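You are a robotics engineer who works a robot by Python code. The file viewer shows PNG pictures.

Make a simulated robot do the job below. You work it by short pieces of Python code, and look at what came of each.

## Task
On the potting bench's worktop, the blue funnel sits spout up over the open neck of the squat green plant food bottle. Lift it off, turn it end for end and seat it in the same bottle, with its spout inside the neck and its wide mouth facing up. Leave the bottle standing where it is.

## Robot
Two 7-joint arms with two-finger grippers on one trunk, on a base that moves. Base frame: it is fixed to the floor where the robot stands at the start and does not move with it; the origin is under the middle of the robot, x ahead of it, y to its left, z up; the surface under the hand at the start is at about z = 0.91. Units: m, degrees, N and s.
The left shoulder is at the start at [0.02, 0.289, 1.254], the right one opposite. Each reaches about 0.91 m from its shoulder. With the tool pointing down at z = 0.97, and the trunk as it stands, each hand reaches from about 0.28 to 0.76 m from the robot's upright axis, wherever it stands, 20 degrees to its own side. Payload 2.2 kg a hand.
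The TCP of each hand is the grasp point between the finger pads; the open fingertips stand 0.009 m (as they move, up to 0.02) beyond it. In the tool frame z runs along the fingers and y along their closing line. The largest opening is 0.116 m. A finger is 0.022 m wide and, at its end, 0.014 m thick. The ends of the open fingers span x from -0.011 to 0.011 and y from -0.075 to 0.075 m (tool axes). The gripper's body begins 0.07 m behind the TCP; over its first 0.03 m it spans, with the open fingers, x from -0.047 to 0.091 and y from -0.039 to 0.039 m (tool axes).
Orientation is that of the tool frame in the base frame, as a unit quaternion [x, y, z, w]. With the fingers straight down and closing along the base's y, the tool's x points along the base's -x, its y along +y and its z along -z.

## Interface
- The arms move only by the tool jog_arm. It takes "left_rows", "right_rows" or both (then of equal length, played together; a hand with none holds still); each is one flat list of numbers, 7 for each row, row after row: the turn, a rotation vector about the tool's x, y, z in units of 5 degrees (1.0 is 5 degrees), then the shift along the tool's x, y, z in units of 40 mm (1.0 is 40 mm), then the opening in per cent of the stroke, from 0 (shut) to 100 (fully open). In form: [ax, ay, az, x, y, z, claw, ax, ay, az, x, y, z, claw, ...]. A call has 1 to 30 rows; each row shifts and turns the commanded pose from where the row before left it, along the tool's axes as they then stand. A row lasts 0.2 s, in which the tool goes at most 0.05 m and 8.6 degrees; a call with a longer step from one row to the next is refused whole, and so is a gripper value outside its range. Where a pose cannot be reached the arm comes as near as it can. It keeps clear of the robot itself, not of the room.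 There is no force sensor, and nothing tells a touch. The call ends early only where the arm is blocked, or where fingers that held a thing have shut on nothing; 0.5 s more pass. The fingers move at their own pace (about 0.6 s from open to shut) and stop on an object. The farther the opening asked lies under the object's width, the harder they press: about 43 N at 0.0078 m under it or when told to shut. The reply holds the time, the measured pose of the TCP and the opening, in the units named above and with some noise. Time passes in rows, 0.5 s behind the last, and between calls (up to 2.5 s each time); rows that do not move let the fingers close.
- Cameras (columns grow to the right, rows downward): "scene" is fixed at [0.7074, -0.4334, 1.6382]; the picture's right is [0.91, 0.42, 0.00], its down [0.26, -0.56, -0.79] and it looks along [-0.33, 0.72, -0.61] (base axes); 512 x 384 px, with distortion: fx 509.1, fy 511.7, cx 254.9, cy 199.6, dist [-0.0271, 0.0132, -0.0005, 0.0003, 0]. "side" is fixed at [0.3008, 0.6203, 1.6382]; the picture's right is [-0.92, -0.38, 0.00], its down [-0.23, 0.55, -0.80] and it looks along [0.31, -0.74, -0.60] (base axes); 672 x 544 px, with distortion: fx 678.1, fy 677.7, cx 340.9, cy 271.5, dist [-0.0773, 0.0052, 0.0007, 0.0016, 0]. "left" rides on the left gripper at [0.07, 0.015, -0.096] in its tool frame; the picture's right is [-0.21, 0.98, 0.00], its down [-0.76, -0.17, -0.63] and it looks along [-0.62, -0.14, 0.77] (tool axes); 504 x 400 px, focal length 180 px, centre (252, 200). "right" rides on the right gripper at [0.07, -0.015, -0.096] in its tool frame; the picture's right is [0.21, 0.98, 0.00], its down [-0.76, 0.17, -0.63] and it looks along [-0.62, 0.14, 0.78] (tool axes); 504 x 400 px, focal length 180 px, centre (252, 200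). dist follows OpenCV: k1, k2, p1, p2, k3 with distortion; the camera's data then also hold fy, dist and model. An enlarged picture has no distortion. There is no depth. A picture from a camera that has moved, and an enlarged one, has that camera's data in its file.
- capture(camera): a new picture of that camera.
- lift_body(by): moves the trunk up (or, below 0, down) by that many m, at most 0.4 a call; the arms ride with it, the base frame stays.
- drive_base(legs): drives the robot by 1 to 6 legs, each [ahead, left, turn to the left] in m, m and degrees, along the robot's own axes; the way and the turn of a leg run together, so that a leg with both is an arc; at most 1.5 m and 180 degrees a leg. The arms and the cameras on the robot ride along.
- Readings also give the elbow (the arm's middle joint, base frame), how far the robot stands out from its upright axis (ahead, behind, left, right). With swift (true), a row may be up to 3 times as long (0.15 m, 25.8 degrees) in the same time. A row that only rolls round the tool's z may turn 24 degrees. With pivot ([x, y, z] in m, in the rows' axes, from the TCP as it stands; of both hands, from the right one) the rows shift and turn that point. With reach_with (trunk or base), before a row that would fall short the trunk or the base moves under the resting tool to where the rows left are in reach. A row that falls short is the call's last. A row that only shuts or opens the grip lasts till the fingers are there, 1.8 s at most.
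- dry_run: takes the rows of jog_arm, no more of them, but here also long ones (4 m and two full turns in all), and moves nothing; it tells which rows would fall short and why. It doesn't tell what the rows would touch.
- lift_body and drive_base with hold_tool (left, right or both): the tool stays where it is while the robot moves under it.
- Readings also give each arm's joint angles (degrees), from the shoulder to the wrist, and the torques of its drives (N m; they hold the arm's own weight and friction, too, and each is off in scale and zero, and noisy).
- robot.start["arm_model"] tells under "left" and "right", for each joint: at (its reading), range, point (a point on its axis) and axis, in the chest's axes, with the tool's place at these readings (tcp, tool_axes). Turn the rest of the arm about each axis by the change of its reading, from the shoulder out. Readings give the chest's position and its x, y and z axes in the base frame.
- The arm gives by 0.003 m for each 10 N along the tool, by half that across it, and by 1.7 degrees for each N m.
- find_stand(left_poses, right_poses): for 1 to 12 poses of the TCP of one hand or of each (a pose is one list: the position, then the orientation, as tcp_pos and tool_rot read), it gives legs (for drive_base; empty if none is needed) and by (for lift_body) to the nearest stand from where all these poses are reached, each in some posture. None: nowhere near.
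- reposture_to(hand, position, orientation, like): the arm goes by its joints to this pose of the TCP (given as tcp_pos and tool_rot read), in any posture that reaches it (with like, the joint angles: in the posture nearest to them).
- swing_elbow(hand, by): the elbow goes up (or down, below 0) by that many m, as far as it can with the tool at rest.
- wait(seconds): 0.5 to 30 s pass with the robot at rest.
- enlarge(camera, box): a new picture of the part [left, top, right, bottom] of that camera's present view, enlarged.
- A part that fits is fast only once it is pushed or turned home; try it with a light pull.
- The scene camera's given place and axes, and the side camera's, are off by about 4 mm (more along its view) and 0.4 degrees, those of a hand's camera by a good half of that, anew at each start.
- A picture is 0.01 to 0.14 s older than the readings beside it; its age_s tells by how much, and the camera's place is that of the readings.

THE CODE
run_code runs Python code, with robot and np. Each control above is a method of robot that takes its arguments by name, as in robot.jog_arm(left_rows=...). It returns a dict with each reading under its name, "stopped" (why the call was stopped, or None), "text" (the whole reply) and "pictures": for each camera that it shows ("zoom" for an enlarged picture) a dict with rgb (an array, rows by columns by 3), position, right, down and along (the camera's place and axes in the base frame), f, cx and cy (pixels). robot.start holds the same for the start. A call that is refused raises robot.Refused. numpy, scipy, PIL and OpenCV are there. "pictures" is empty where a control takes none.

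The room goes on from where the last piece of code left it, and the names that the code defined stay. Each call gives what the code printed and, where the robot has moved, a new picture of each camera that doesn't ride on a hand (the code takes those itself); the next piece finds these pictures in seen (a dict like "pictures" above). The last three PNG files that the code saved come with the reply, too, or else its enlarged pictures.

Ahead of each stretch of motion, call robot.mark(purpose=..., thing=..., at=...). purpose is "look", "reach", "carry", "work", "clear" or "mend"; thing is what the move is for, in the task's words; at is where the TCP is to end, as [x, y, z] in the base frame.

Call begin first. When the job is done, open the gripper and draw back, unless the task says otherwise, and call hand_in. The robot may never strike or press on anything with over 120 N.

Request:
begin()

```text
The code runs in /workdir/runs/start0.
time: 0.0
left_tcp_pos: [0.5786, 0.3322, 1.2884]
left_tool_rot: [0.0, 1.0, 0.0, -0.001]
left_width: 0.1144
left_joint angles: [148.0, 4.1, -1.2, 71.1, -2.9, -76.7, -2.5]
left_joint torques: [19.93, -1.92, 0.65, -7.87, 0.03, 0.0, -0.03]
left_elbow: [0.2376, 0.3159, 1.5442]
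right_tcp_pos: [0.4501, -0.1463, 1.3039]
right_tool_rot: [0.001, 1.0, 0.0, 0.0]
right_width: 0.1145
right_joint angles: [157.3, 12.4, 37.7, 95.4, -24.2, -74.2, 39.7]
right_joint torques: [15.47, 0.94, 2.62, -7.6, -0.15, 0.01, 0.04]
right_elbow: [0.1816, -0.3501, 1.5764]
trunk travel left (down, up): [-0.398, 0.092]
robot x, y, heading: [-0.0021, -0.0019, 0.2]
stands out: [0.626, 0.275, 0.408, 0.422]
chest position: [0.0047, 0.0016, 1.2541]
chest axes: [[1.0, 0.0, -0.004], [0.0, 1.0, -0.0005], [0.004, 0.0005, 1.0]]
at 0 s; pictures: scene, side
```

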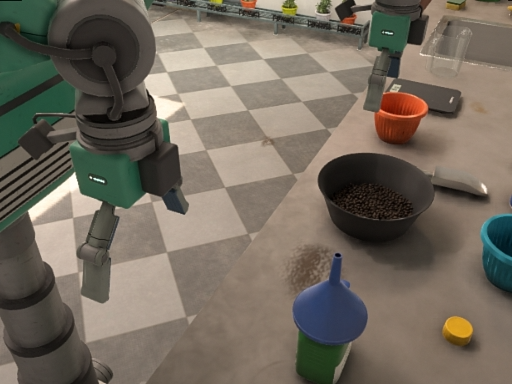

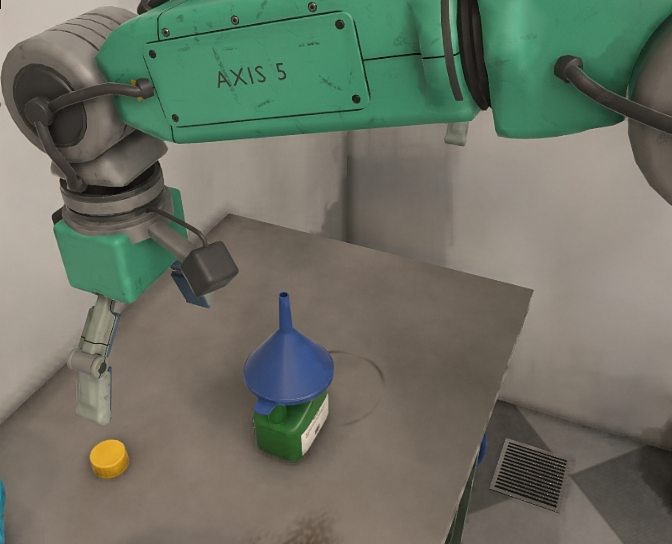

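```python
from PIL import Image
import json
print(robot.start.keys())
print(robot.start['arm_model'])
for k,v in robot.start['pictures'].items():
    print(k,{a:(b if a!='rgb' else b.shape) for a,b in v.items()})
z1=robot.enlarge(camera='scene',box=[265,240,400,384])
z2=robot.enlarge(camera='side',box=[200,280,380,480])
for z in (z1,z2):
    print(z['text']); 
    print({a:(b if a!='rgb' else b.shape) for a,b in z['pictures']['zoom'].items()})
```

```text
dict_keys(['stopped', 'text', 'time', 'left_tcp_pos', 'left_tool_rot', 'left_width', 'left_joint angles', 'left_joint torques', 'left_elbow', 'right_tcp_pos', 'right_tool_rot', 'right_width', 'right_joint angles', 'right_joint torques', 'right_elbow', 'trunk travel left (down, up)', 'robot x, y, heading', 'stands out', 'chest position', 'chest axes', 'pictures', 'arm_model'])
{'left': {'at': [148.03, 4.09, -1.21, 71.06, -2.89, -76.69, -2.54], 'range': [[-66.0, 170.0], [-23.0, 147.0], [-147.0, 147.0], [2.0, 144.0], [-164.0, 164.0], [-115.0, 115.0], [-172.0, 172.0]], 'point': [[0.015, 0.215, 0.0012], [0.015, 0.2879, 0.0013], [0.0723, 0.2957, 0.0939], [0.2326, 0.3144, 0.2935], [0.3441, 0.3209, 0.3], [0.5666, 0.3308, 0.249], [0.567, 0.3308, 0.194]], 'axis': [[0.0, -1.0, -0.0005], [-0.8504, -0.0003, 0.5261], [-0.5247, -0.0709, -0.8483], [-0.0555, 0.9973, -0.049], [-0.9738, -0.0432, 0.2233], [0.0443, -0.999, -0.0002], [-0.0071, -0.0005, 1.0]], 'slides': [False, False, False, False, False, False, False], 'tcp': [0.5681, 0.3309, 0.0413], 'tool_axes': [[-1.0, 0.0, -0.0071], [0.0, 1.0, 0.0005], [0.0071, 0.0005, -1.0]]}, 'right': {'at': [157.28, 12.42, 37.66, 95.44, -24.21, -74.24, 39.69], 'range': [[-66.0, 170.0], [-23.0, 147.0], [-147.0, 147.0], [2.0, 144.0], [-164.0, 164.0], [-115.0, 115.0], [-172.0, 172.0]], 'point': [[0.015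, -0.2163, 0.001], [0.015, -0.2892, 0.0009], [0.0558, -0.3128, 0.0995], [0.1754, -0.349, 0.3237], [0.2692, -0.2879, 0.3226], [0.4389, -0.1475, 0.2619], [0.4393, -0.1475, 0.2069]], 'axis': [[0.0, -1.0, -0.0005], [0.9239, 0.0002, -0.3826], [0.3736, -0.2156, 0.9022], [-0.4994, 0.7729, 0.3915], [0.7427, 0.6146, -0.2659], [0.6384, -0.7697, 0.0042], [0.0073, 0.0006, -1.0]], 'slides': [False, False, False, False, False, False, False], 'tcp': [0.4404, -0.1474, 0.0543], 'tool_axes': [[-1.0, 0.0003, -0.0073], [0.0003, 1.0, 0.0006], [0.0073, 0.0006, -1.0]]}}
scene {'position': array([ 0.7074, -0.4334,  1.6382]), 'right': array([0.9065, 0.4223, 0.    ]), 'down': array([ 0.2592, -0.5564, -0.7894]), 'along': array([-0.3333,  0.7156, -0.6138]), 'f': 509.1, 'cx': 254.9, 'cy': 199.6, 'fy': 511.7, 'dist': array([-0.0271,  0.0132, -0.0005,  0.0003,  0.    ]), 'model': 'radial', 'age_s': 0.018, 'rgb': (384, 512, 3)}
right {'position': array([ 0.3816, -0.1619,  1.3985]), 'right': array([-0.2142,  0.9768,  0.    ]), 'down': array([0.7575, 0.1661, 0.6313]), 'along': array([ 0.6167,  0.1353, -0.7755]), 'f': 180.1, 'cx': 252.0, 'cy': 200.0, 'age_s': 0.041, 'rgb': (400, 504, 3)}
left {'position': array([0.5079, 0.3476, 1.3845]), 'right': array([0.2135, 0.9769, 0.0014]), 'down': array([ 0.7567, -0.1663,  0.6323]), 'along': array([ 0.618 , -0.1339, -0.7747]), 'f': 180.1, 'cx': 252.0, 'cy': 200.0, 'age_s': 0.035, 'rgb': (400, 504, 3)}
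side {'position': array([0.3008, 0.6203, 1.6382]), 'right': array([-0.9233, -0.384 ,  0.    ]), 'down': array([-0.2292,  0.5511, -0.8023]), 'along': array([ 0.3081, -0.7408, -0.5969]), 'f': 678.1, 'cx': 340.9, 'cy': 271.5, 'fy': 677.7, 'dist': array([-0.0773,  0.0052,  0.0007,  0.0016,  0.    ]), 'model': 'radial', 'age_s': 0.023, 'rgb': (544, 672, 3)}
2.66 times; it has an f, cx and cy of its own
{'position': array([ 0.7074, -0.4334,  1.6382]), 'right': array([0.9065, 0.4223, 0.    ]), 'down': array([ 0.2592, -0.5564, -0.7894]), 'along': array([-0.3333,  0.7156, -0.6138]), 'f': 1354.4, 'cx': 48.5, 'cy': -107.1, 'age_s': 0.018, 'rgb': (384, 512, 3)}
2.69 times; it has an f, cx and cy of its own
{'position': array([0.3008, 0.6203, 1.6382]), 'right': array([-0.9233, -0.384 ,  0.    ]), 'down': array([-0.2292,  0.5511, -0.8023]), 'along': array([ 0.3081, -0.7408, -0.5969]), 'f': 1823.0, 'cx': 474.9, 'cy': -23.0, 'age_s': 0.023, 'rgb': (544, 672, 3)}
at 0 s; pictures: 002_zoom.png, 003_zoom.png
```

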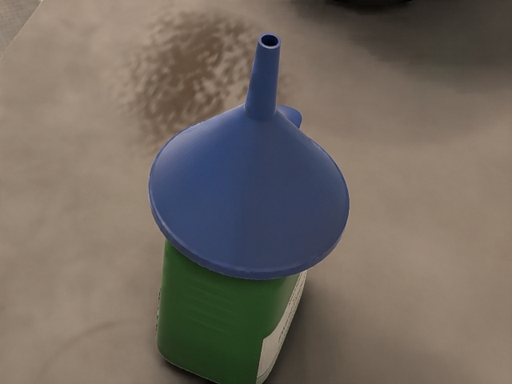

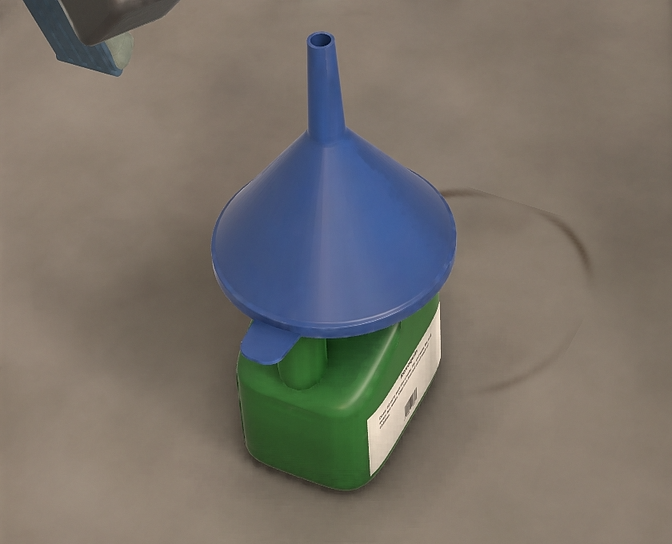

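```python
import cv2
from scipy.spatial.transform import Rotation as R
from scipy.optimize import least_squares
def ray(c,u,v):
    if 'dist' in c and c.get('dist') is not None:
        K=np.array([[c['f'],0,c['cx']],[0,c.get('fy',c['f']),c['cy']],[0,0,1]])
        x,y=cv2.undistortPoints(np.array([[[u,v]]],float),K,np.array(c['dist']))[0,0]
    else:
        x=(u-c['cx'])/c['f'];y=(v-c['cy'])/c.get('fy',c['f'])
    d=np.array(c['along'])+x*np.array(c['right'])+y*np.array(c['down'])
    return np.array(c['position']),d/np.linalg.norm(d)
def proj(c,P):
    P=np.atleast_2d(P)-np.array(c['position'])
    x=P@c['right']/(P@c['along']);y=P@c['down']/(P@c['along'])
    if 'dist' in c and c.get('dist') is not None:
        k1,k2,p1,p2,k3=c['dist'];r2=x*x+y*y;s=1+k1*r2+k2*r2**2+k3*r2**3
        x,y=x*s+2*p1*x*y+p2*(r2+2*x*x),y*s+p1*(r2+2*y*y)+2*p2*x*y
    return np.stack([c['f']*x+c['cx'],c.get('fy',c['f'])*y+c['cy']],1)
def tri(*rs):
    A=np.zeros((3,3));b=np.zeros(3)
    for o,d in rs:
        M=np.eye(3)-np.outer(d,d);A+=M;b+=M@o
    p=np.linalg.solve(A,b)
    return p,[float(np.linalg.norm(np.cross(p-o,d))) for o,d in rs]
def onz(r,z):
    o,d=r;return o+d*(z-o[2])/d[2]
np.set_printoptions(precision=4,suppress=True)
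Z1=z1['pictures']['zoom'];Z2=z2['pictures']['zoom']
print('tip',tri(ray(Z1,269.5,41),ray(Z2,320.5,39.5)))
print('tab',tri(ray(Z1,293,110),ray(Z2,258,358)))
L=robot.capture(camera='left')['pictures']['left'];Rr=robot.capture(camera='right')['pictures']['right']
Image.fromarray(np.hstack([L['rgb'],Rr['rgb']])).resize((2016,800),Image.LANCZOS).save('hands.png')
```

```text
tip (array([0.598 , 0.0763, 1.1457]), [0.0012464579545574915, 0.0012464579545578356])
tab (array([0.6001, 0.1522, 1.0209]), [0.0005352265543376391, 0.0005352265543375633])
at 0 s; pictures: none, as the robot has not moved
```

View /workdir/runs/start0/hands.png

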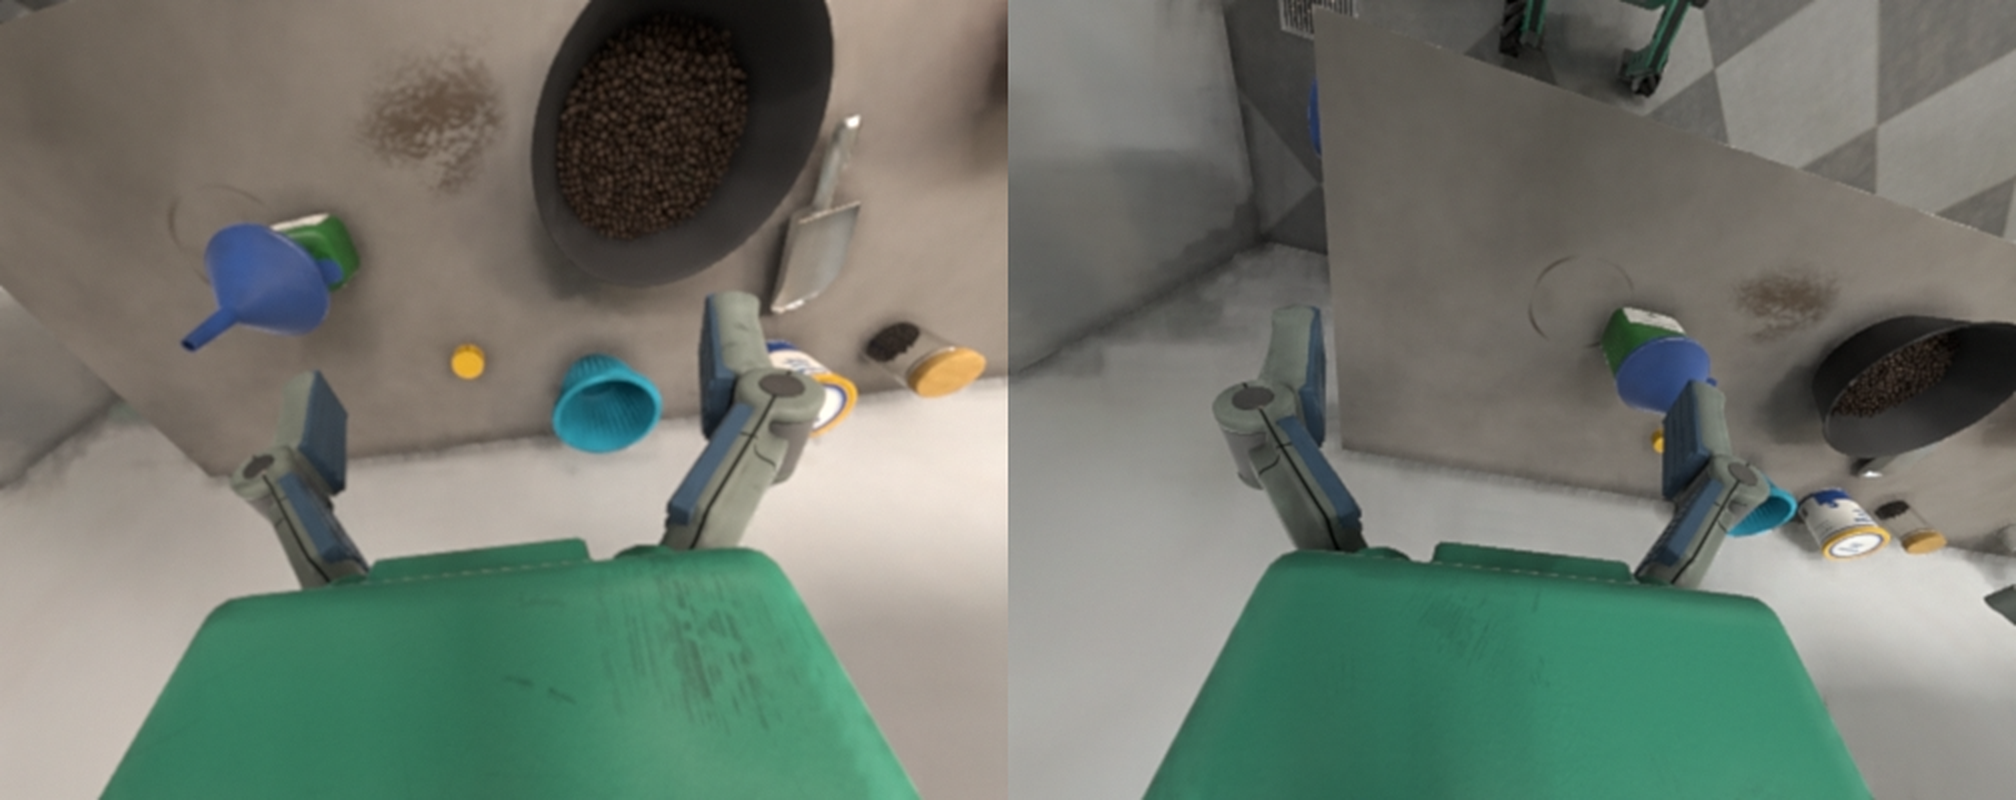

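```python
ZL=robot.enlarge(camera='left',box=[80,90,200,190])['pictures']['zoom']
ZR=robot.enlarge(camera='right',box=[280,140,370,215])['pictures']['zoom']
ZS=robot.enlarge(camera='side',box=[225,285,355,420])['pictures']['zoom']
```

```text
at 0 s; pictures: 006_zoom.png, 007_zoom.png, 008_zoom.png
```

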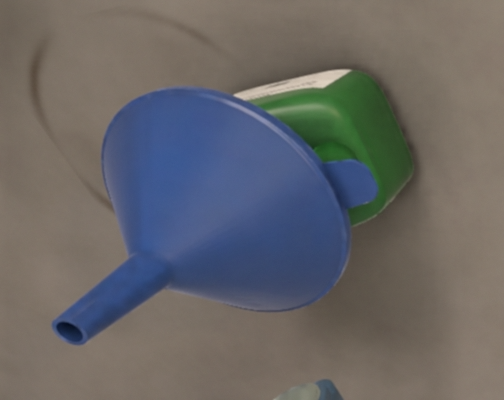

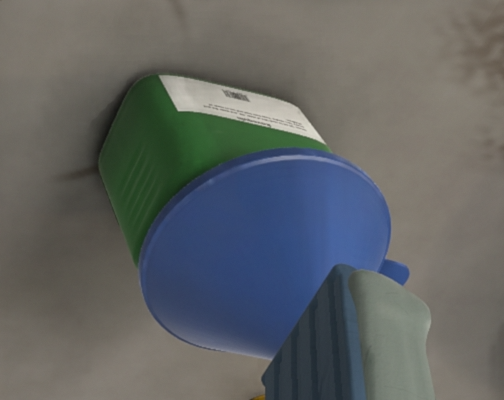

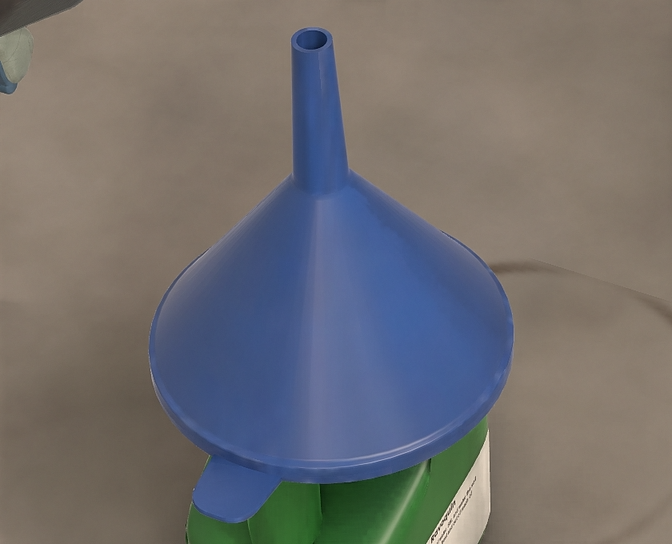

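```python
def bluemask(rgb):
    a=rgb.astype(int)
    m=((a[...,2]-a[...,0]>14)&(a[...,2]-a[...,1]>10)).astype(np.uint8)
    m=cv2.morphologyEx(m,cv2.MORPH_OPEN,np.ones((3,3)))
    n,lab,st,_=cv2.connectedComponentsWithStats(m)
    k=1+np.argmax(st[1:,4]);return (lab==k).astype(np.uint8)
def contour(m):
    cs,_=cv2.findContours(m,cv2.RETR_EXTERNAL,cv2.CHAIN_APPROX_NONE)
    return max(cs,key=len)[:,0,:].astype(float)
views={'scene':Z1,'side':ZS,'left':ZL,'right':ZR}
pts={k:contour(bluemask(v['rgb'])) for k,v in views.items()}
def excl(p,box): return p[~((p[:,0]>box[0])&(p[:,0]<box[2])&(p[:,1]>box[1])&(p[:,1]<box[3]))]
pts['scene']=excl(pts['scene'],[274,100,310,135])
pts['side']=excl(pts['side'],[180,448,290,540])
pts['left']=excl(pts['left'],[318,150,390,215])
pts['right']=excl(pts['right'],[255,250,500,400])
def basis(a):
    a=a/np.linalg.norm(a);t=np.array([1,0,0]) if abs(a[0])<.8 else np.array([0,1,0])
    e1=t-a*(t@a);e1/=np.linalg.norm(e1);return e1,np.cross(a,e1)
th=np.linspace(0,2*np.pi,90,endpoint=False)
def circ(c,a,r):
    e1,e2=basis(a);return c+r*(np.outer(np.cos(th),e1)+np.outer(np.sin(th),e2))
from scipy.spatial import ConvexHull
def parts(c,a,s):
    Rr_,t,Rc,h,r1,r2,H=s
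    return [np.vstack([circ(c,a,Rr_),circ(c+a*t,a,Rr_)]),np.vstack([circ(c+a*t,a,Rc),circ(c+a*h,a,r1)]),np.vstack([circ(c+a*h,a,r1),circ(c+a*H,a,r2)])]
def sd(cam,P,p,off=0):
    ds=[]
    for q in P:
        h=ConvexHull(proj(cam,q)+off);ds.append((p@h.equations[:,:2].T+h.equations[:,2]).max(1))
    return np.min(ds,0)
keys=list(views)
def res(x):
    c=x[:3];a=np.array([x[3],x[4],1]);a/=np.linalg.norm(a)
    P=parts(c,a,x[5:12]);out=[]
    for i,k in enumerate(keys):
        off=x[12+2*i:14+2*i]
        out.append((sd(views[k],P,pts[k][::5],off*views[k]['f'])+0.5)/views[k]['f']*1000)
        out.append(off/0.008*1.0)
    return np.concatenate(out)
x0=np.r_[0.598,0.085,1.025,0,0,0.05,0.004,0.048,0.07,0.008,0.005,0.12,np.zeros(8)]
s=least_squares(res,x0,loss='soft_l1',x_scale=0.01)
print(s.x,s.cost)
x=s.x;c0=x[:3];a0=np.array([x[3],x[4],1]);a0/=np.linalg.norm(a0);shape=x[5:12]
print('tip',c0+a0*shape[6])
ims=[]
for i,k in enumerate(keys):
    im=views[k]['rgb'].copy()
    for q in parts(c0,a0,shape):
        for u,v in proj(views[k],q)+x[12+2*i:14+2*i]*views[k]['f']: cv2.circle(im,(int(round(u)),int(round(v))),1,(255,255,0),-1)
    for u,v in pts[k][::5]: cv2.circle(im,(int(u),int(v)),1,(255,0,0),-1)
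    ims.append(cv2.resize(im,(672,544)))
Image.fromarray(np.vstack([np.hstack(ims[:2]),np.hstack(ims[2:])])).save('fit.png')
```

```text
[ 0.5944  0.0805  1.0223  0.0027  0.0024  0.0568  0.0058  0.0557  0.0717
  0.0084  0.0058  0.1245  0.0002  0.0056 -0.0026 -0.0033  0.0103 -0.0032
 -0.0063  0.0099] 126.60912143287518
tip [0.5947 0.0808 1.1468]
at 0 s; pictures: fit.png
```

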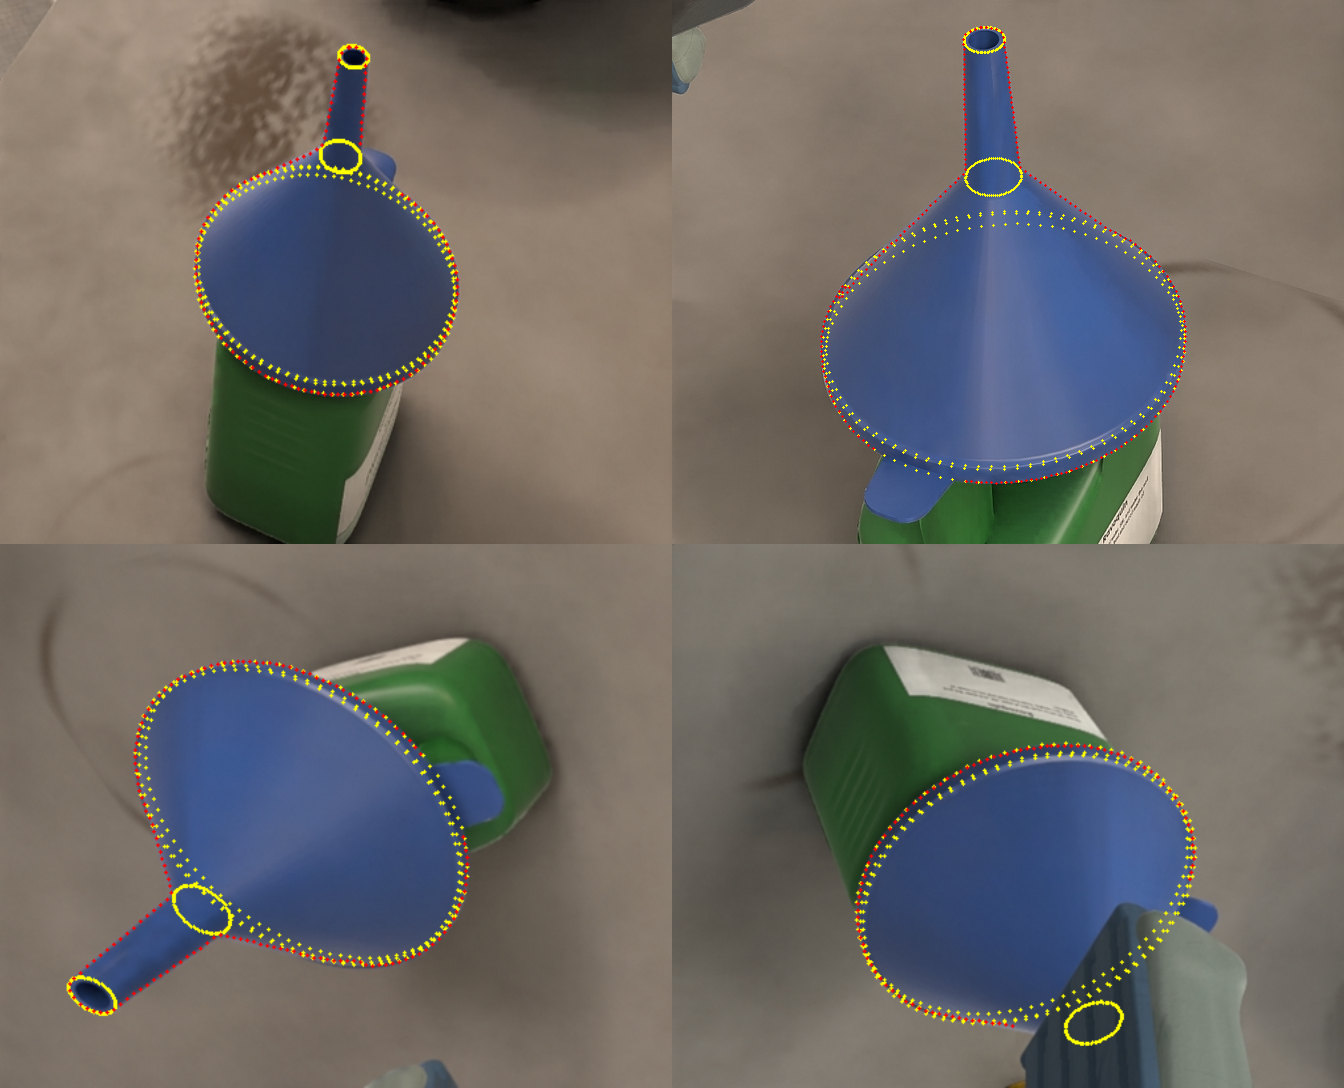

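```python
ZS2=robot.enlarge(camera='side',box=[235,378,345,468])['pictures']['zoom']
ZL2=robot.enlarge(camera='left',box=[120,95,204,161])['pictures']['zoom']
ZC2=robot.enlarge(camera='scene',box=[300,248,385,312])['pictures']['zoom']
```

```text
at 0 s; pictures: 009_zoom.png, 010_zoom.png, 011_zoom.png
```

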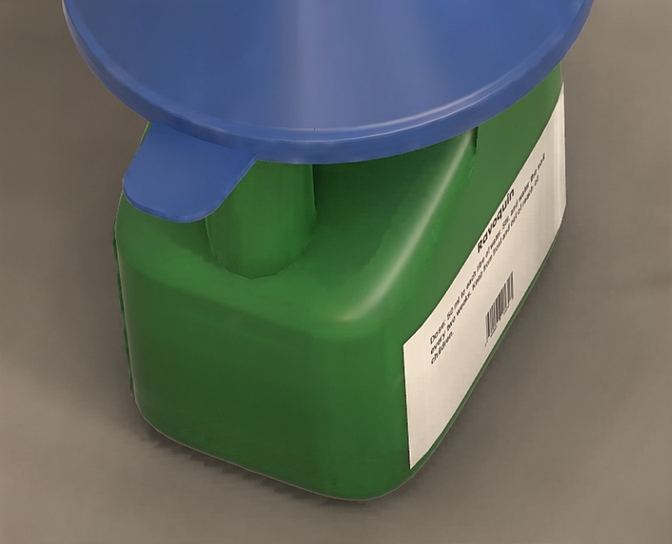

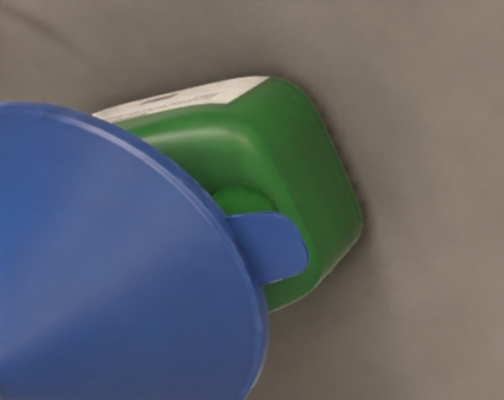

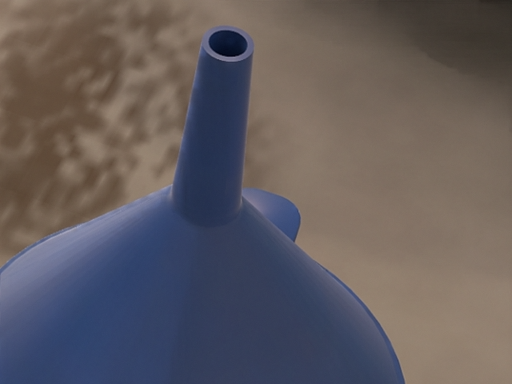

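```python
offs={k:x[12+2*i:14+2*i].copy() for i,k in enumerate(keys)}
def rayc(k,c,u,v): 
    o=offs[k]*c['f'];return ray(c,u-o[0],v-o[1])
print('label top',tri(rayc('side',ZS2,403,345),rayc('left',ZL2,227,103)))
print('label bot',tri(rayc('side',ZS2,411,468),rayc('left',ZL2,269,77)))
print('post foot -x',tri(rayc('side',ZS2,314,230),rayc('left',ZL2,238,184)))
print('shoulder corner',tri(rayc('side',ZS2,368,315),rayc('left',ZL2,245,138)))
for nm,(u,v) in dict(a=(152,124),b=(123,185),c=(140,207),d=(190,220),e=(213,210),f=(254,155)).items():
    print('tab',nm,onz(rayc('side',ZS2,u,v),1.0245)-c0)
for nm,(u,v) in dict(a=(262,284),b=(300,273),c=(307,255),d=(290,220),e=(272,212),f=(226,216)).items():
    print('tabL',nm,onz(rayc('left',ZL2,u,v),1.0245)-c0)
for z in (0.96,0.97,0.98):
    print(z,[onz(rayc('side',ZS2,u,v),z) for u,v in [(207,245),(240,275),(275,272),(314,230)]])
    print(z,[onz(rayc('left',ZL2,u,v),z) for u,v in [(238,184),(275,205)]])
print('base',[onz(rayc('side',ZS2,u,v),0.912) for u,v in [(135,405),(170,440),(250,468),(340,497),(400,487),(560,245)]])
S=robot.start['pictures']
print('cap',tri(rayc('scene',S['scene'],459,327),rayc('side',S['side'],109,454)))
print('base scene',[onz(rayc('scene',Z1,u,v),0.912) for u,v in [(158,345),(170,364),(215,383)]])
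print('base right',[onz(rayc('right',ZR,u,v),0.912) for u,v in [(100,160),(128,90),(160,75),(290,103)]])
ZC=robot.enlarge(camera='side',box=[60,420,160,500])['pictures']['zoom']
```

```text
label top (array([0.5614, 0.121 , 0.9574]), [0.00039530913789466465, 0.0003953091378944378])
label bot (array([0.5617, 0.1197, 0.9148]), [0.000431659043539641, 0.00043165904353972216])
post foot -x (array([0.5815, 0.1239, 0.9865]), [0.0024612928519454815, 0.002461292851945539])
shoulder corner (array([0.5721, 0.1202, 0.9596]), [0.0026206830848405477, 0.002620683084840626])
tab a [0.0122 0.0578 0.0022]
tab b [0.0099 0.0744 0.0022]
tab c [0.0041 0.0781 0.0022]
tab d [-0.0066  0.0773  0.0022]
tab e [-0.0097  0.0733  0.0022]
tab f [-0.0106  0.0572  0.0022]
tabL a [0.013  0.0571 0.0022]
tabL b [0.0122 0.0716 0.0022]
tabL c [0.0071 0.077  0.0022]
tabL d [-0.0046  0.0773  0.0022]
tabL e [-0.0083  0.0729  0.0022]
tabL f [-0.0103  0.0575  0.0022]
0.96 [array([0.6112, 0.114 , 0.96  ]), array([0.6008, 0.1187, 0.96  ]), array([0.5942, 0.1151, 0.96  ]), array([0.5916, 0.1013, 0.96  ])]
0.96 [array([0.5879, 0.1113, 0.96  ]), array([0.598, 0.121, 0.96 ])]
0.97 [array([0.6066, 0.1215, 0.97  ]), array([0.5963, 0.1261, 0.97  ]), array([0.5898, 0.1225, 0.97  ]), array([0.5873, 0.109 , 0.97  ])]
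0.97 [array([0.586 , 0.1169, 0.97  ]), array([0.5958, 0.1264, 0.97  ])]
0.98 [array([0.602, 0.129, 0.98 ]), array([0.5919, 0.1335, 0.98  ]), array([0.5855, 0.13  , 0.98  ]), array([0.583 , 0.1166, 0.98  ])]
0.98 [array([0.5841, 0.1225, 0.98  ]), array([0.5937, 0.1317, 0.98  ])]
base [array([0.6267, 0.1255, 0.912 ]), array([0.615, 0.131, 0.912]), array([0.5952, 0.131 , 0.912 ]), array([0.5735, 0.1304, 0.912 ]), array([0.5625, 0.1229, 0.912 ]), array([0.5573, 0.0467, 0.912 ])]
cap (array([0.7903, 0.2253, 0.9282]), [0.001011099628834614, 0.0010110996288345655])
base scene [array([0.5617, 0.0384, 0.912 ]), array([0.5731, 0.0291, 0.912 ]), array([0.6022, 0.0284, 0.912 ])]
base right [array([0.6168, 0.032 , 0.912 ]), array([0.5732, 0.031 , 0.912 ]), array([0.5614, 0.0444, 0.912 ]), array([0.5613, 0.1206, 0.912 ])]
at 0 s; pictures: 012_zoom.png
```

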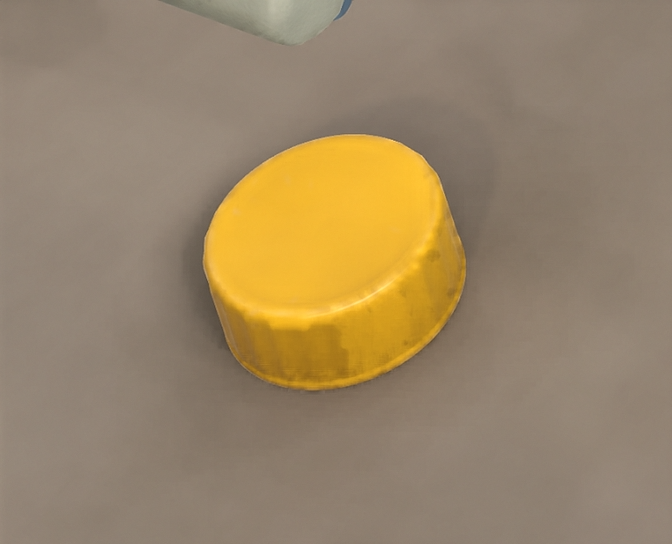

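```python
print('bowl rim',[onz(rayc('scene',S['scene'],u,v),1.0) for u,v in [(319,180),(370,222),(433,195),(375,153)]])
print('bowl rim L',[onz(rayc('left',L,u/2,v/2),1.0) for u,v in [(532,150),(560,245),(630,287),(832,50),(585,0)]])
print('edge',[onz(rayc('side',S['side'],u,v),0.912) for u,v in [(533,290),(447,543)]])
def frame(psi,roll):
    z=np.array([np.cos(np.radians(psi)),np.sin(np.radians(psi)),0]);y=np.array([0,0,1.]);xx=np.cross(y,z)
    return R.from_matrix(np.c_[xx,y,z])*R.from_rotvec([0,0,np.radians(roll)])
def rows_from(p,r,poses):
    out=[]
    for q,s_,g in poses:
        out+=list(np.degrees((r.inv()*s_).as_rotvec())/5)+list(r.inv().apply(q-p)/0.04)+[g]
        p,r=q,s_
    return [float(v) for v in out]
def ease(t): return t*t*(3-2*t)
def bez(P,t):
    P=[np.array(p,float) for p in P]
    while len(P)>1:P=[a*(1-t)+b*t for a,b in zip(P,P[1:])]
    return P[0]
def slerp(a,b,t): return a*R.from_rotvec((a.inv()*b).as_rotvec()*t)
p0=np.array(robot.start['left_tcp_pos']);r0=R.from_quat(robot.start['left_tool_rot'])
Rg=frame(-15,0)
pg=c0+Rg.apply([0.070,0.001,-0.021]);ppre=pg+Rg.apply([0,0,-0.055])
print(pg,ppre,np.degrees((r0.inv()*Rg).magnitude()))
N=24
def e2(t): return 0.5*t+0.5*ease(t)
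reach=[(bez([p0,[0.52,0.25,1.2],ppre+Rg.apply([0,0.02,-0.04]),ppre],ease(i/N)),slerp(r0,Rg,e2(min(1,i/(N-2)))),100-70*min(1,i/(N-6))) for i in range(1,N+1)]
rows=rows_from(p0,r0,reach)
d=robot.dry_run(left_rows=rows);print(d['text']);print(d.keys())
Rf=frame(-30,-180)
rel=Rg.inv().apply(c0-pg)
pf=np.array([c0[0],c0[1],1.225])-Rf.apply(rel)
print(frame(-15,-90).apply(rel),pf)
test=reach[1::2]+[(pg,Rg,30),(pg+[0,0,0.08],Rg,0),((pg+[0,0,0.08]+pf)/2,frame(-22,-90),0),(pf,Rf,0),(pf-[0,0,0.095],Rf,0)]
d=robot.dry_run(left_rows=rows_from(p0,r0,test));print(d['text'])
print(robot.capture(camera='left').keys())
```

```text
bowl rim [array([0.4532, 0.4406, 1.    ]), array([0.5901, 0.3493, 1.    ]), array([0.687 , 0.4903, 1.    ]), array([0.5359, 0.5987, 1.    ])]
bowl rim L [array([0.5427, 0.3625, 1.    ]), array([0.6278, 0.3767, 1.    ]), array([0.6883, 0.4464, 1.    ]), array([0.5294, 0.5991, 1.    ]), array([0.4625, 0.4154, 1.    ])]
edge [array([ 0.3426, -0.3544,  0.912 ]), array([0.3524, 0.1675, 0.912 ])]
[0.5922 0.1535 1.0233] [0.5391 0.1678 1.0233] 129.07780869720176
left hand would fall short: row 18, 19, 20, 21, 22 (row 18: the arm would meet the robot's body; short by 0.007 m and 4.0 degrees; another posture of the arm reaches the last pose; with reach_with the robot looks for a place from which the rows are in reach)
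dict_keys(['stopped', 'text', 'left hand would fall short', 'pictures'])
[ 0.02   -0.0064  0.07  ] [0.5412 0.0304 1.224 ]
left hand would fall short: row 9, 10, 11, 12, 13, 14, 15, 16, 17 (row 9: the arm would meet the robot's body; short by 0.008 m and 4.0 degrees; another posture of the arm reaches the last pose; with reach_with the robot looks for a place from which the rows are in reach)
dict_keys(['stopped', 'text', 'taken', 'pictures'])
at 0 s; pictures: scene, side
```

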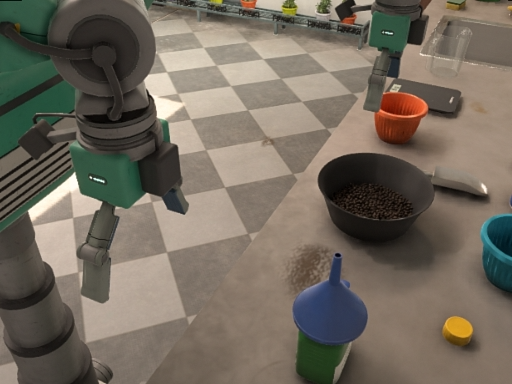

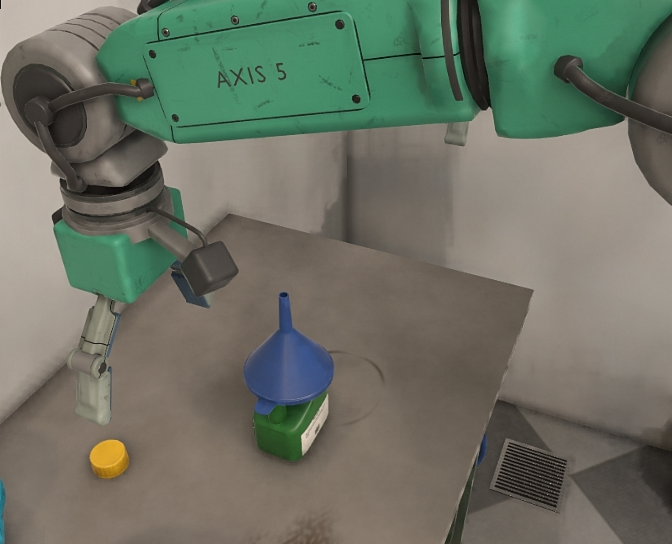

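```python
AM=robot.start['arm_model']['left']
chest=np.array(robot.start['chest position']);CA=np.array(robot.start['chest axes']).T
def fk(q,chest=chest):
    Rm=np.eye(3);t=np.zeros(3);P=[]
    for i in range(7):
        p=np.array(AM['point'][i]);a=np.array(AM['axis'][i]);a=a/np.linalg.norm(a)
        P.append(Rm@p+t)
        Ri=R.from_rotvec(a*np.radians(q[i]-AM['at'][i])).as_matrix()
        t=Rm@(p-Ri@p)+t;Rm=Rm@Ri
    return chest+CA@(Rm@np.array(AM['tcp'])+t),R.from_matrix(CA@Rm@np.array(AM['tool_axes']).T),[chest+CA@p for p in P]
lo,hi=np.array(AM['range']).T
def ik(p,r,q0,w=1e-5,ez=None):
    def f(q):
        a,b,P=fk(q);o=np.r_[a-p,0.3*(r.inv()*b).as_rotvec(),w*(q-q0)]
        return o if ez is None else np.r_[o,0.05*(P[3][2]-ez)]
    s=least_squares(f,np.clip(q0,lo+.1,hi-.1),bounds=(lo,hi));return s.x,np.abs(s.fun[:6]).max()
q0=np.array(AM['at']);print(fk(q0)[0])
q=q0
for i,(p,r,g) in enumerate(reach):
    q,e=ik(p,r,q)
    if i%2: print(i+1,q.round(0),round(e,4),fk(q)[2][3])
for ez in (1.3,1.2,1.1,1.0,0.93):
    q,e=ik(ppre,Rg,q,w=1e-6,ez=ez);print(ez,q.round(0),round(e,4),fk(q)[2][3])
```

```text
[0.573  0.3325 1.293 ]
2 [150.   3.  -1.  77.  -5. -69.  -5.] 0.0 [0.2276 0.3062 1.5551]
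4 [155.  -0.   0.  88.  -9. -56.  -7.] 0.0 [0.2035 0.2888 1.5709]
6 [159.  -5.   1. 100. -12. -40.  -7.] 0.0 [0.18   0.2602 1.5821]
8 [161. -13.   1. 113. -16. -20.  -6.] 0.0 [0.1643 0.2095 1.5809]
10 [160. -23.   2. 123.  50.   4. -72.] 0.0001 [0.1622 0.1465 1.5596]
12 [153. -17.  11. 130.  36.  33. -66.] 0.0 [0.2037 0.1782 1.5505]
14 [143. -21.  11. 132.  26.  54. -62.] 0.0 [0.2476 0.1557 1.5074]
16 [132. -23.   9. 131.  21.  73. -65.] 0.0 [0.2881 0.1431 1.4551]
18 [123. -23.   5. 128.  15.  86. -70.] 0.0 [0.318  0.1449 1.4087]
20 [116. -23.   0. 124.  10.  95. -74.] 0.0 [0.3341 0.1471 1.3748]
22 [112. -23.  -3. 122.   5. 100. -78.] 0.0 [0.3421 0.1489 1.3538]
24 [112. -23.  -3. 121.   5.  99. -78.] 0.0 [0.3425 0.149  1.3527]
1.3 [112. -23.  -3. 121.   5.  99. -78.] 0.0001 [0.3426 0.1489 1.3525]
1.2 [112. -23.  -3. 121.   5.  99. -78.] 0.0004 [0.3427 0.1489 1.3521]
1.1 [112. -23.  -3. 121.   5.  99. -78.] 0.0006 [0.3428 0.149  1.3517]
1.0 [112. -23.  -3. 121.   5.  99. -78.] 0.0009 [0.3429 0.149  1.3513]
0.93 [112. -23.  -3. 121.   5.  99. -78.] 0.0011 [0.343  0.149  1.3511]
at 0 s; pictures: none, as the robot has not moved
```

```python
rng=np.random.default_rng(0);sols=[]
for k in range(120):
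    q,e=ik(ppre,Rg,rng.uniform(lo,hi),w=1e-6)
    if e<2e-4: sols.append((fk(q)[2][3],q))
sols.sort(key=lambda s:-s[0][2])
for E,q in sols: print(E.round(3),q.round(0),np.abs(q-q0).max().round(0))
```

```text
[0.363 0.219 1.36 ] [112. -11.   5. 121.  -3.  99. -91.] 176.0
[0.361 0.213 1.36 ] [112. -12.   4. 121.  -3.  99. -90.] 176.0
[0.361 0.21  1.36 ] [112. -12.   4. 121.  -2.  99. -89.] 176.0
[0.364 0.224 1.36 ] [112. -10.   5. 121.  -4.  99. -92.] 176.0
[0.364 0.228 1.36 ] [112.  -9.   6. 121.  -4.  99. -93.] 176.0
[0.356 0.192 1.359] [112. -15.   2. 121.  -0. 100. -86.] 176.0
[0.342 0.149 1.353] [112. -23.  -3. 121.   5.  99. -78.] 176.0
[0.342 0.149 1.353] [112. -23.  -3. 121.   5.  99. -78.] 176.0
[0.342 0.149 1.353] [112. -23.  -3. 121.   5.  99. -78.] 176.0
[0.342 0.149 1.353] [112. -23.  -3. 121.   5.  99. -78.] 176.0
[0.342 0.149 1.353] [112. -23.  -3. 121.   5.  99. -78.] 176.0
[0.342 0.149 1.353] [112. -23.  -3. 121.   5.  99. -78.] 176.0
[0.342 0.149 1.353] [112. -23.  -3. 121.   5.  99. -78.] 176.0
[0.342 0.149 1.353] [112. -23.  -3. 121.   5.  99. -78.] 176.0
[0.342 0.149 1.353] [112. -23.  -3. 121.   5.  99. -78.] 176.0
[0.373 0.33  1.341] [108.   8.  17. 121. 164. -96.  69.] 167.0
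[0.373 0.33  1.341] [108.   8.  17. 121. 164. -96.  69.] 167.0
[0.373 0.33  1.341] [108.   8.  17. 121. 164. -96.  69.] 167.0
[0.373 0.33  1.341] [108.   8.  17. 121. 164. -96.  69.] 167.0
[0.372 0.347 1.335] [ 107.   11.   19.  121.  -18.   95. -114.] 172.0
[0.371 0.351 1.333] [ 107.   11.   20.  121.  -18.   95. -115.] 171.0
[0.367 0.382 1.318] [105.  17.  24. 121. 158. -93.  59.] 161.0
[0.363 0.402 1.307] [ 103.   20.   27.  121.  -24.   91. -125.] 168.0
[0.363 0.406 1.305] [ 103.   21.   28.  121.  -24.   91. -125.] 167.0
[0.362 0.408 1.304] [ 103.   21.   28.  121.  -25.   91. -126.] 167.0
[0.361 0.411 1.301] [102.  22.  29. 121. 155. -90.  54.] 158.0
[0.356 0.429 1.288] [ 100.   25.   32.  121.  -27.   88. -130.] 165.0
[0.351 0.441 1.28 ] [  99.   27.   34.  121.  -28.   87. -133.] 164.0
[0.342 0.461 1.261] [  95.   31.   39.  121.  -30.   85. -137.] 161.0
[0.341 0.464 1.258] [ 95.  32.  40. 121. 149. -84.  42.] 152.0
[0.339 0.467 1.255] [  94.   32.   41.  121.  -31.   84. -138.] 161.0
[0.33  0.482 1.238] [  91.   35.   45.  121.  -33.   82. -142.] 158.0
[0.33  0.482 1.238] [ 91.  35.  45. 121. 147. -81.  38.] 150.0
[0.326 0.488 1.23 ] [ 89.  37.  47. 121. 147. -81.  36.] 150.0
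[0.314 0.501 1.211] [  85.   39.   53.  121.  -35.   78. -148.] 155.0
[0.313 0.502 1.209] [  85.   40.   53.  121.  -35.   78. -148.] 154.0
[0.309 0.507 1.201] [  83.   41.   55.  121.  -35.   77. -150.] 153.0
[0.306 0.509 1.197] [  82.   41.   57.  121.  -36.   76. -150.] 153.0
[0.305 0.51  1.195] [ 81.  41.  57. 121. 144. -76.  29.] 147.0
[0.293 0.518 1.177] [ 77.  43.  63. 121. 143. -73.  26.] 146.0
[0.293 0.519 1.176] [ 77.  43.  63. 121. 143. -73.  26.] 146.0
[0.288 0.522 1.169] [ 75.  44.  65. 121. 143. -72.  24.] 145.0
[0.274 0.528 1.148] [  69.   46.   72.  121.  -38.   69. -160.] 157.0
[0.27  0.53  1.141] [ 67.  46.  74. 121. 141. -68.  19.] 144.0
[0.269 0.53  1.139] [  67.   46.   75.  121.  -39.   68. -161.] 159.0
[0.263 0.532 1.131] [ 64.  46.  78. 121. 141. -67.  17.] 144.0
[0.252 0.534 1.115] [  60.   47.   83.  121.  -40.   65. -166.] 163.0
[0.245 0.535 1.105] [ 57.  47.  87. 121. 140. -63.  12.] 143.0
[0.242 0.535 1.101] [ 56.  47.  88. 121. 140. -63.  12.] 143.0
[0.236 0.535 1.094] [  53.   47.   91.  121.  -40.   62. -170.] 167.0
[0.228 0.535 1.082] [  50.   47.   95.  121.  -40.   60. -172.] 169.0
[0.228 0.535 1.082] [  50.   47.   95.  121.  -40.   60. -172.] 169.0
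[0.228 0.535 1.082] [  50.   47.   95.  121.  -40.   60. -172.] 169.0
[0.228 0.535 1.082] [  50.   47.   95.  121.  -40.   60. -172.] 169.0
[0.228 0.535 1.082] [  50.   47.   95.  121.  -40.   60. -172.] 169.0
[0.225 0.535 1.079] [ 49.  47.  96. 121. 140. -60.   7.] 143.0
[0.224 0.534 1.077] [ 48.  47.  97. 121. 140. -59.   7.] 143.0
[0.211 0.532 1.059] [ 43.  46. 103. 121. 140. -57.   3.] 143.0
[0.208 0.531 1.056] [ 42.  46. 104. 121. 140. -56.   3.] 143.0
[0.208 0.531 1.056] [ 42.  46. 104. 121. 140. -56.   3.] 143.0
[0.204 0.53  1.051] [ 40.  46. 106. 121. 140. -56.   2.] 143.0
[0.204 0.53  1.051] [ 40.  46. 106. 121. 140. -56.   2.] 143.0
[0.203 0.529 1.049] [ 40.  46. 107. 121. 140. -55.   1.] 143.0
[0.196 0.527 1.04 ] [ 37.  45. 110. 121. 140. -54.  -1.] 143.0
[0.19  0.524 1.033] [ 35.  45. 113. 121. 140. -53.  -2.] 143.0
[0.179 0.519 1.019] [ 31.  43. 117. 121. 140. -51.  -6.] 143.0
[0.177 0.518 1.017] [ 30.  43. 118. 121. 140. -50.  -6.] 143.0
[0.171 0.514 1.01 ] [ 28.  42. 120. 121. -39.  49. 172.] 175.0
[0.171 0.514 1.009] [ 28.  42. 121. 121. -39.  49. 172.] 174.0
[0.17  0.514 1.009] [ 28.  42. 121. 121. -39.  49. 172.] 174.0
[0.17  0.513 1.009] [ 28.  42. 121. 121. -39.  49. 172.] 174.0
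[0.17  0.513 1.008] [ 28.  42. 121. 121. -39.  49. 172.] 174.0
[0.169 0.513 1.008] [ 28.  42. 121. 121. -39.  49. 171.] 174.0
[0.167 0.512 1.006] [ 27.  42. 122. 121. 141. -49.  -9.] 144.0
[0.167 0.511 1.005] [ 27.  42. 122. 121. -39.  49. 171.] 173.0
[0.164 0.51  1.002] [ 26.  41. 123. 121. -39.  48. 170.] 172.0
[0.163 0.509 1.   ] [ 26.  41. 124. 121. 141. -48. -10.] 144.0
[0.139 0.489 0.973] [ 19.  37. 132. 121. -37.  43. 161.] 164.0
[0.123 0.472 0.956] [ 15.  33. 138. 121. 146. -40. -25.] 148.0
[0.108 0.453 0.941] [ 11.  30. 143. 121. 148. -37. -32.] 151.0
[0.098 0.439 0.931] [  9.  27. 146. 121. -29.  36. 143.] 147.0
[0.095 0.435 0.928] [  8.  26. 147. 121. 152. -35. -39.] 155.0
[0.095 0.435 0.928] [  8.  26. 147. 121. -28.  35. 141.] 148.0
at 0 s; pictures: none, as the robot has not moved
```

```python
qt,e=ik(ppre,Rg,np.array([89,37,47,121,-33,81,-144.]),w=1e-6);print(qt,e)
for t in np.linspace(0,1,21):
    p,r,P=fk(q0+(qt-q0)*t)
    u=(ppre-p0)/np.linalg.norm(ppre-p0)
    print(round(t,2),p.round(3),r.apply([0,0,1]).round(2),r.apply([1,0,0]).round(2),'wrist',P[5].round(3),'dev',np.linalg.norm(np.cross(p-p0,u)).round(3))
q=qt
for p,r,g in test[-5:]:
    q,e=ik(p,r,q);print(q.round(0),round(e,4),fk(q)[2][3])
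```

```text
[  89.2591   36.5569   47.2239  120.9855  -33.268    80.4719 -143.8517] 1.1454120985021632e-09
0.0 [0.573 0.333 1.293] [ 0. -0. -1.] [-1. -0. -0.] wrist [0.572 0.333 1.501] dev 0.006
0.05 [0.591 0.327 1.25 ] [ 0.05 -0.02 -1.  ] [-0.99  0.15 -0.05] wrist [0.581 0.331 1.458] dev 0.023
0.1 [0.606 0.319 1.209] [ 0.09 -0.05 -0.99] [-0.95  0.3  -0.1 ] wrist [0.586 0.328 1.416] dev 0.048
0.15 [0.618 0.308 1.17 ] [ 0.14 -0.08 -0.99] [-0.89  0.43 -0.16] wrist [0.588 0.324 1.374] dev 0.068
0.2 [0.626 0.296 1.133] [ 0.19 -0.12 -0.97] [-0.81  0.55 -0.22] wrist [0.586 0.32  1.335] dev 0.084
0.25 [0.632 0.281 1.098] [ 0.24 -0.16 -0.96] [-0.71  0.65 -0.29] wrist [0.582 0.314 1.297] dev 0.095
0.3 [0.635 0.265 1.068] [ 0.29 -0.21 -0.93] [-0.59  0.73 -0.34] wrist [0.574 0.308 1.262] dev 0.103
0.35 [0.635 0.248 1.04 ] [ 0.34 -0.25 -0.9 ] [-0.46  0.79 -0.4 ] wrist [0.564 0.301 1.228] dev 0.107
0.4 [0.634 0.231 1.017] [ 0.39 -0.3  -0.87] [-0.33  0.83 -0.44] wrist [0.552 0.294 1.197] dev 0.107
0.45 [0.631 0.213 0.998] [ 0.45 -0.35 -0.82] [-0.2   0.86 -0.48] wrist [0.538 0.287 1.169] dev 0.105
0.5 [0.626 0.196 0.984] [ 0.5  -0.4  -0.77] [-0.07  0.87 -0.5 ] wrist [0.522 0.279 1.143] dev 0.1
0.55 [0.62  0.18  0.973] [ 0.55 -0.44 -0.71] [ 0.05  0.87 -0.5 ] wrist [0.506 0.272 1.12 ] dev 0.093
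0.6 [0.614 0.166 0.967] [ 0.61 -0.47 -0.64] [ 0.16  0.86 -0.48] wrist [0.488 0.265 1.1  ] dev 0.085
0.65 [0.606 0.154 0.965] [ 0.66 -0.5  -0.57] [ 0.26  0.85 -0.45] wrist [0.469 0.257 1.082] dev 0.076
0.7 [0.598 0.145 0.966] [ 0.71 -0.51 -0.49] [ 0.33  0.85 -0.41] wrist [0.45  0.251 1.067] dev 0.067
0.75 [0.59  0.139 0.971] [ 0.76 -0.51 -0.4 ] [ 0.38  0.85 -0.35] wrist [0.431 0.244 1.054] dev 0.058
0.8 [0.581 0.137 0.978] [ 0.81 -0.49 -0.32] [ 0.41  0.87 -0.28] wrist [0.412 0.238 1.044] dev 0.048
0.85 [0.572 0.138 0.988] [ 0.86 -0.46 -0.23] [ 0.41  0.89 -0.21] wrist [0.393 0.233 1.036] dev 0.039
0.9 [0.562 0.144 0.999] [ 0.9  -0.41 -0.15] [ 0.39  0.91 -0.14] wrist [0.374 0.229 1.03 ] dev 0.028
0.95 [0.551 0.154 1.011] [ 0.94 -0.34 -0.07] [ 0.34  0.94 -0.07] wrist [0.356 0.225 1.026] dev 0.015
1.0 [0.539 0.168 1.023] [ 0.97 -0.26  0.  ] [0.26 0.97 0.  ] wrist [0.338 0.222 1.023] dev 0.0
[  90.   33.   50.  112.  -30.   74. -141.] 0.0 [0.3387 0.4662 1.233 ]
[  99.   36.   52.  119.  -22.   72. -146.] 0.0 [0.3275 0.484  1.2853]
[ 81.  40.  84. 124. -15.  63. -83.] 0.0 [0.3147 0.4992 1.2052]
[ 58.  29. 118. 126.  -2.  59. -29.] 0.0 [0.3102 0.441  1.0935]
[ 47.  30. 115. 122. -16.  51. -24.] 0.0 [0.269  0.4458 1.0386]
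at 0 s; pictures: none, as the robot has not moved
```

```python
def mkreach(ppre,Rg,psi,c1,c2,bul,N=24,lead=0):
    out=[]
    for i in range(1,N+1):
        t=i/N;s_=e2(min(1,i/(N-2)))
        r=slerp(r0,Rg,s_)
        r=R.from_rotvec([np.radians(bul)*np.sin(np.pi*s_),0,0])*r
        out.append((bez([p0,c1,ppre+c2,ppre],e2(t)),r,100-70*min(1,i/(N-6))))
    return out
for psi in (-15,0):
  Rg_=frame(psi,0);pg_=c0+Rg_.apply([0.070,0.001,-0.021 if psi else -0.003]);pp=pg_+Rg_.apply([0,0,-0.05])
  for c1,c2 in [([0.58,0.27,1.2],[-0.01,0.0,0.04]),([0.56,0.36,1.2],[-0.03,0.08,0.04]),([0.56,0.18,1.28],[-0.02,0.0,0.08])]:
    for bul in (-25,0,25):
        rc=mkreach(pp,Rg_,psi,c1,np.array(c2),bul)
        q=q0
        for p,r,g in rc: q,e=ik(p,r,q,w=1e-4)
        d=robot.dry_run(left_rows=rows_from(p0,r0,rc))
        print(psi,c1,bul,q.round(0),d['text'][:150])
```

```text
-15 [0.58, 0.27, 1.2] -25 [112. -23.  -3. 120.   5.  98. -78.] every row is in reach
-15 [0.58, 0.27, 1.2] 0 [112. -23.  -3. 120.   5.  98. -78.] left hand would fall short: row 18, 19, 20, 21, 22 (row 18: the arm would meet the robot's body; short by 0.01 m and 5.0 degrees; another posture of t
-15 [0.58, 0.27, 1.2] 25 [ 113.  -23.    4.  120. -164.  -98.   97.] left hand would fall short: row 19, 20, 21, 22 (row 19: the arm would meet the robot's body; short by 0.01 m and 4.0 degrees; another posture of the a
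-15 [0.56, 0.36, 1.2] -25 [112. -23.  -3. 120.   5.  98. -78.] every row is in reach
-15 [0.56, 0.36, 1.2] 0 [112. -23.  -3. 120.   5.  98. -78.] every row is in reach
-15 [0.56, 0.36, 1.2] 25 [ 113.  -23.    4.  120. -164.  -98.   97.] left hand would fall short: row 17, 18, 19, 20, 21, 22 (row 17: the arm would meet the robot's body; short by 0.007 m and 2.0 degrees; another posture
-15 [0.56, 0.18, 1.28] -25 [112. -23.  -3. 120.   5.  98. -78.] every row is in reach
-15 [0.56, 0.18, 1.28] 0 [ 113.  -23.    4.  120. -164.  -98.   97.] left hand would fall short: row 18, 19, 20, 21, 22 (row 18: the arm would meet the robot's body; short by 0.009 m and 3.0 degrees; another posture of 
-15 [0.56, 0.18, 1.28] 25 [ 113.  -23.    4.  120. -164.  -98.   97.] left hand would fall short: row 19, 20, 21, 22 (row 19: the arm would meet the robot's body; short by 0.013 m and 4.0 degrees; another posture of the 
0 [0.58, 0.27, 1.2] -25 [114. -23.   9. 118.  25.  95. -86.] every row is in reach
0 [0.58, 0.27, 1.2] 0 [ 114.  -23.    9.  118. -155.  -95.   93.] every row is in reach
0 [0.58, 0.27, 1.2] 25 [ 114.  -23.    9.  118. -155.  -95.   93.] every row is in reach
0 [0.56, 0.36, 1.2] -25 [114. -23.   9. 118.  25.  96. -87.] every row is in reach
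0 [0.56, 0.36, 1.2] 0 [114. -23.   9. 118.  25.  96. -87.] every row is in reach
0 [0.56, 0.36, 1.2] 25 [ 114.  -23.    9.  118. -155.  -95.   93.] every row is in reach
0 [0.56, 0.18, 1.28] -25 [114. -23.   9. 118.  25.  95. -86.] every row is in reach
0 [0.56, 0.18, 1.28] 0 [ 114.  -23.    9.  118. -155.  -95.   93.] every row is in reach
0 [0.56, 0.18, 1.28] 25 [ 114.  -23.    9.  118. -155.  -95.   93.] every row is in reach
at 0 s; pictures: scene, side
```

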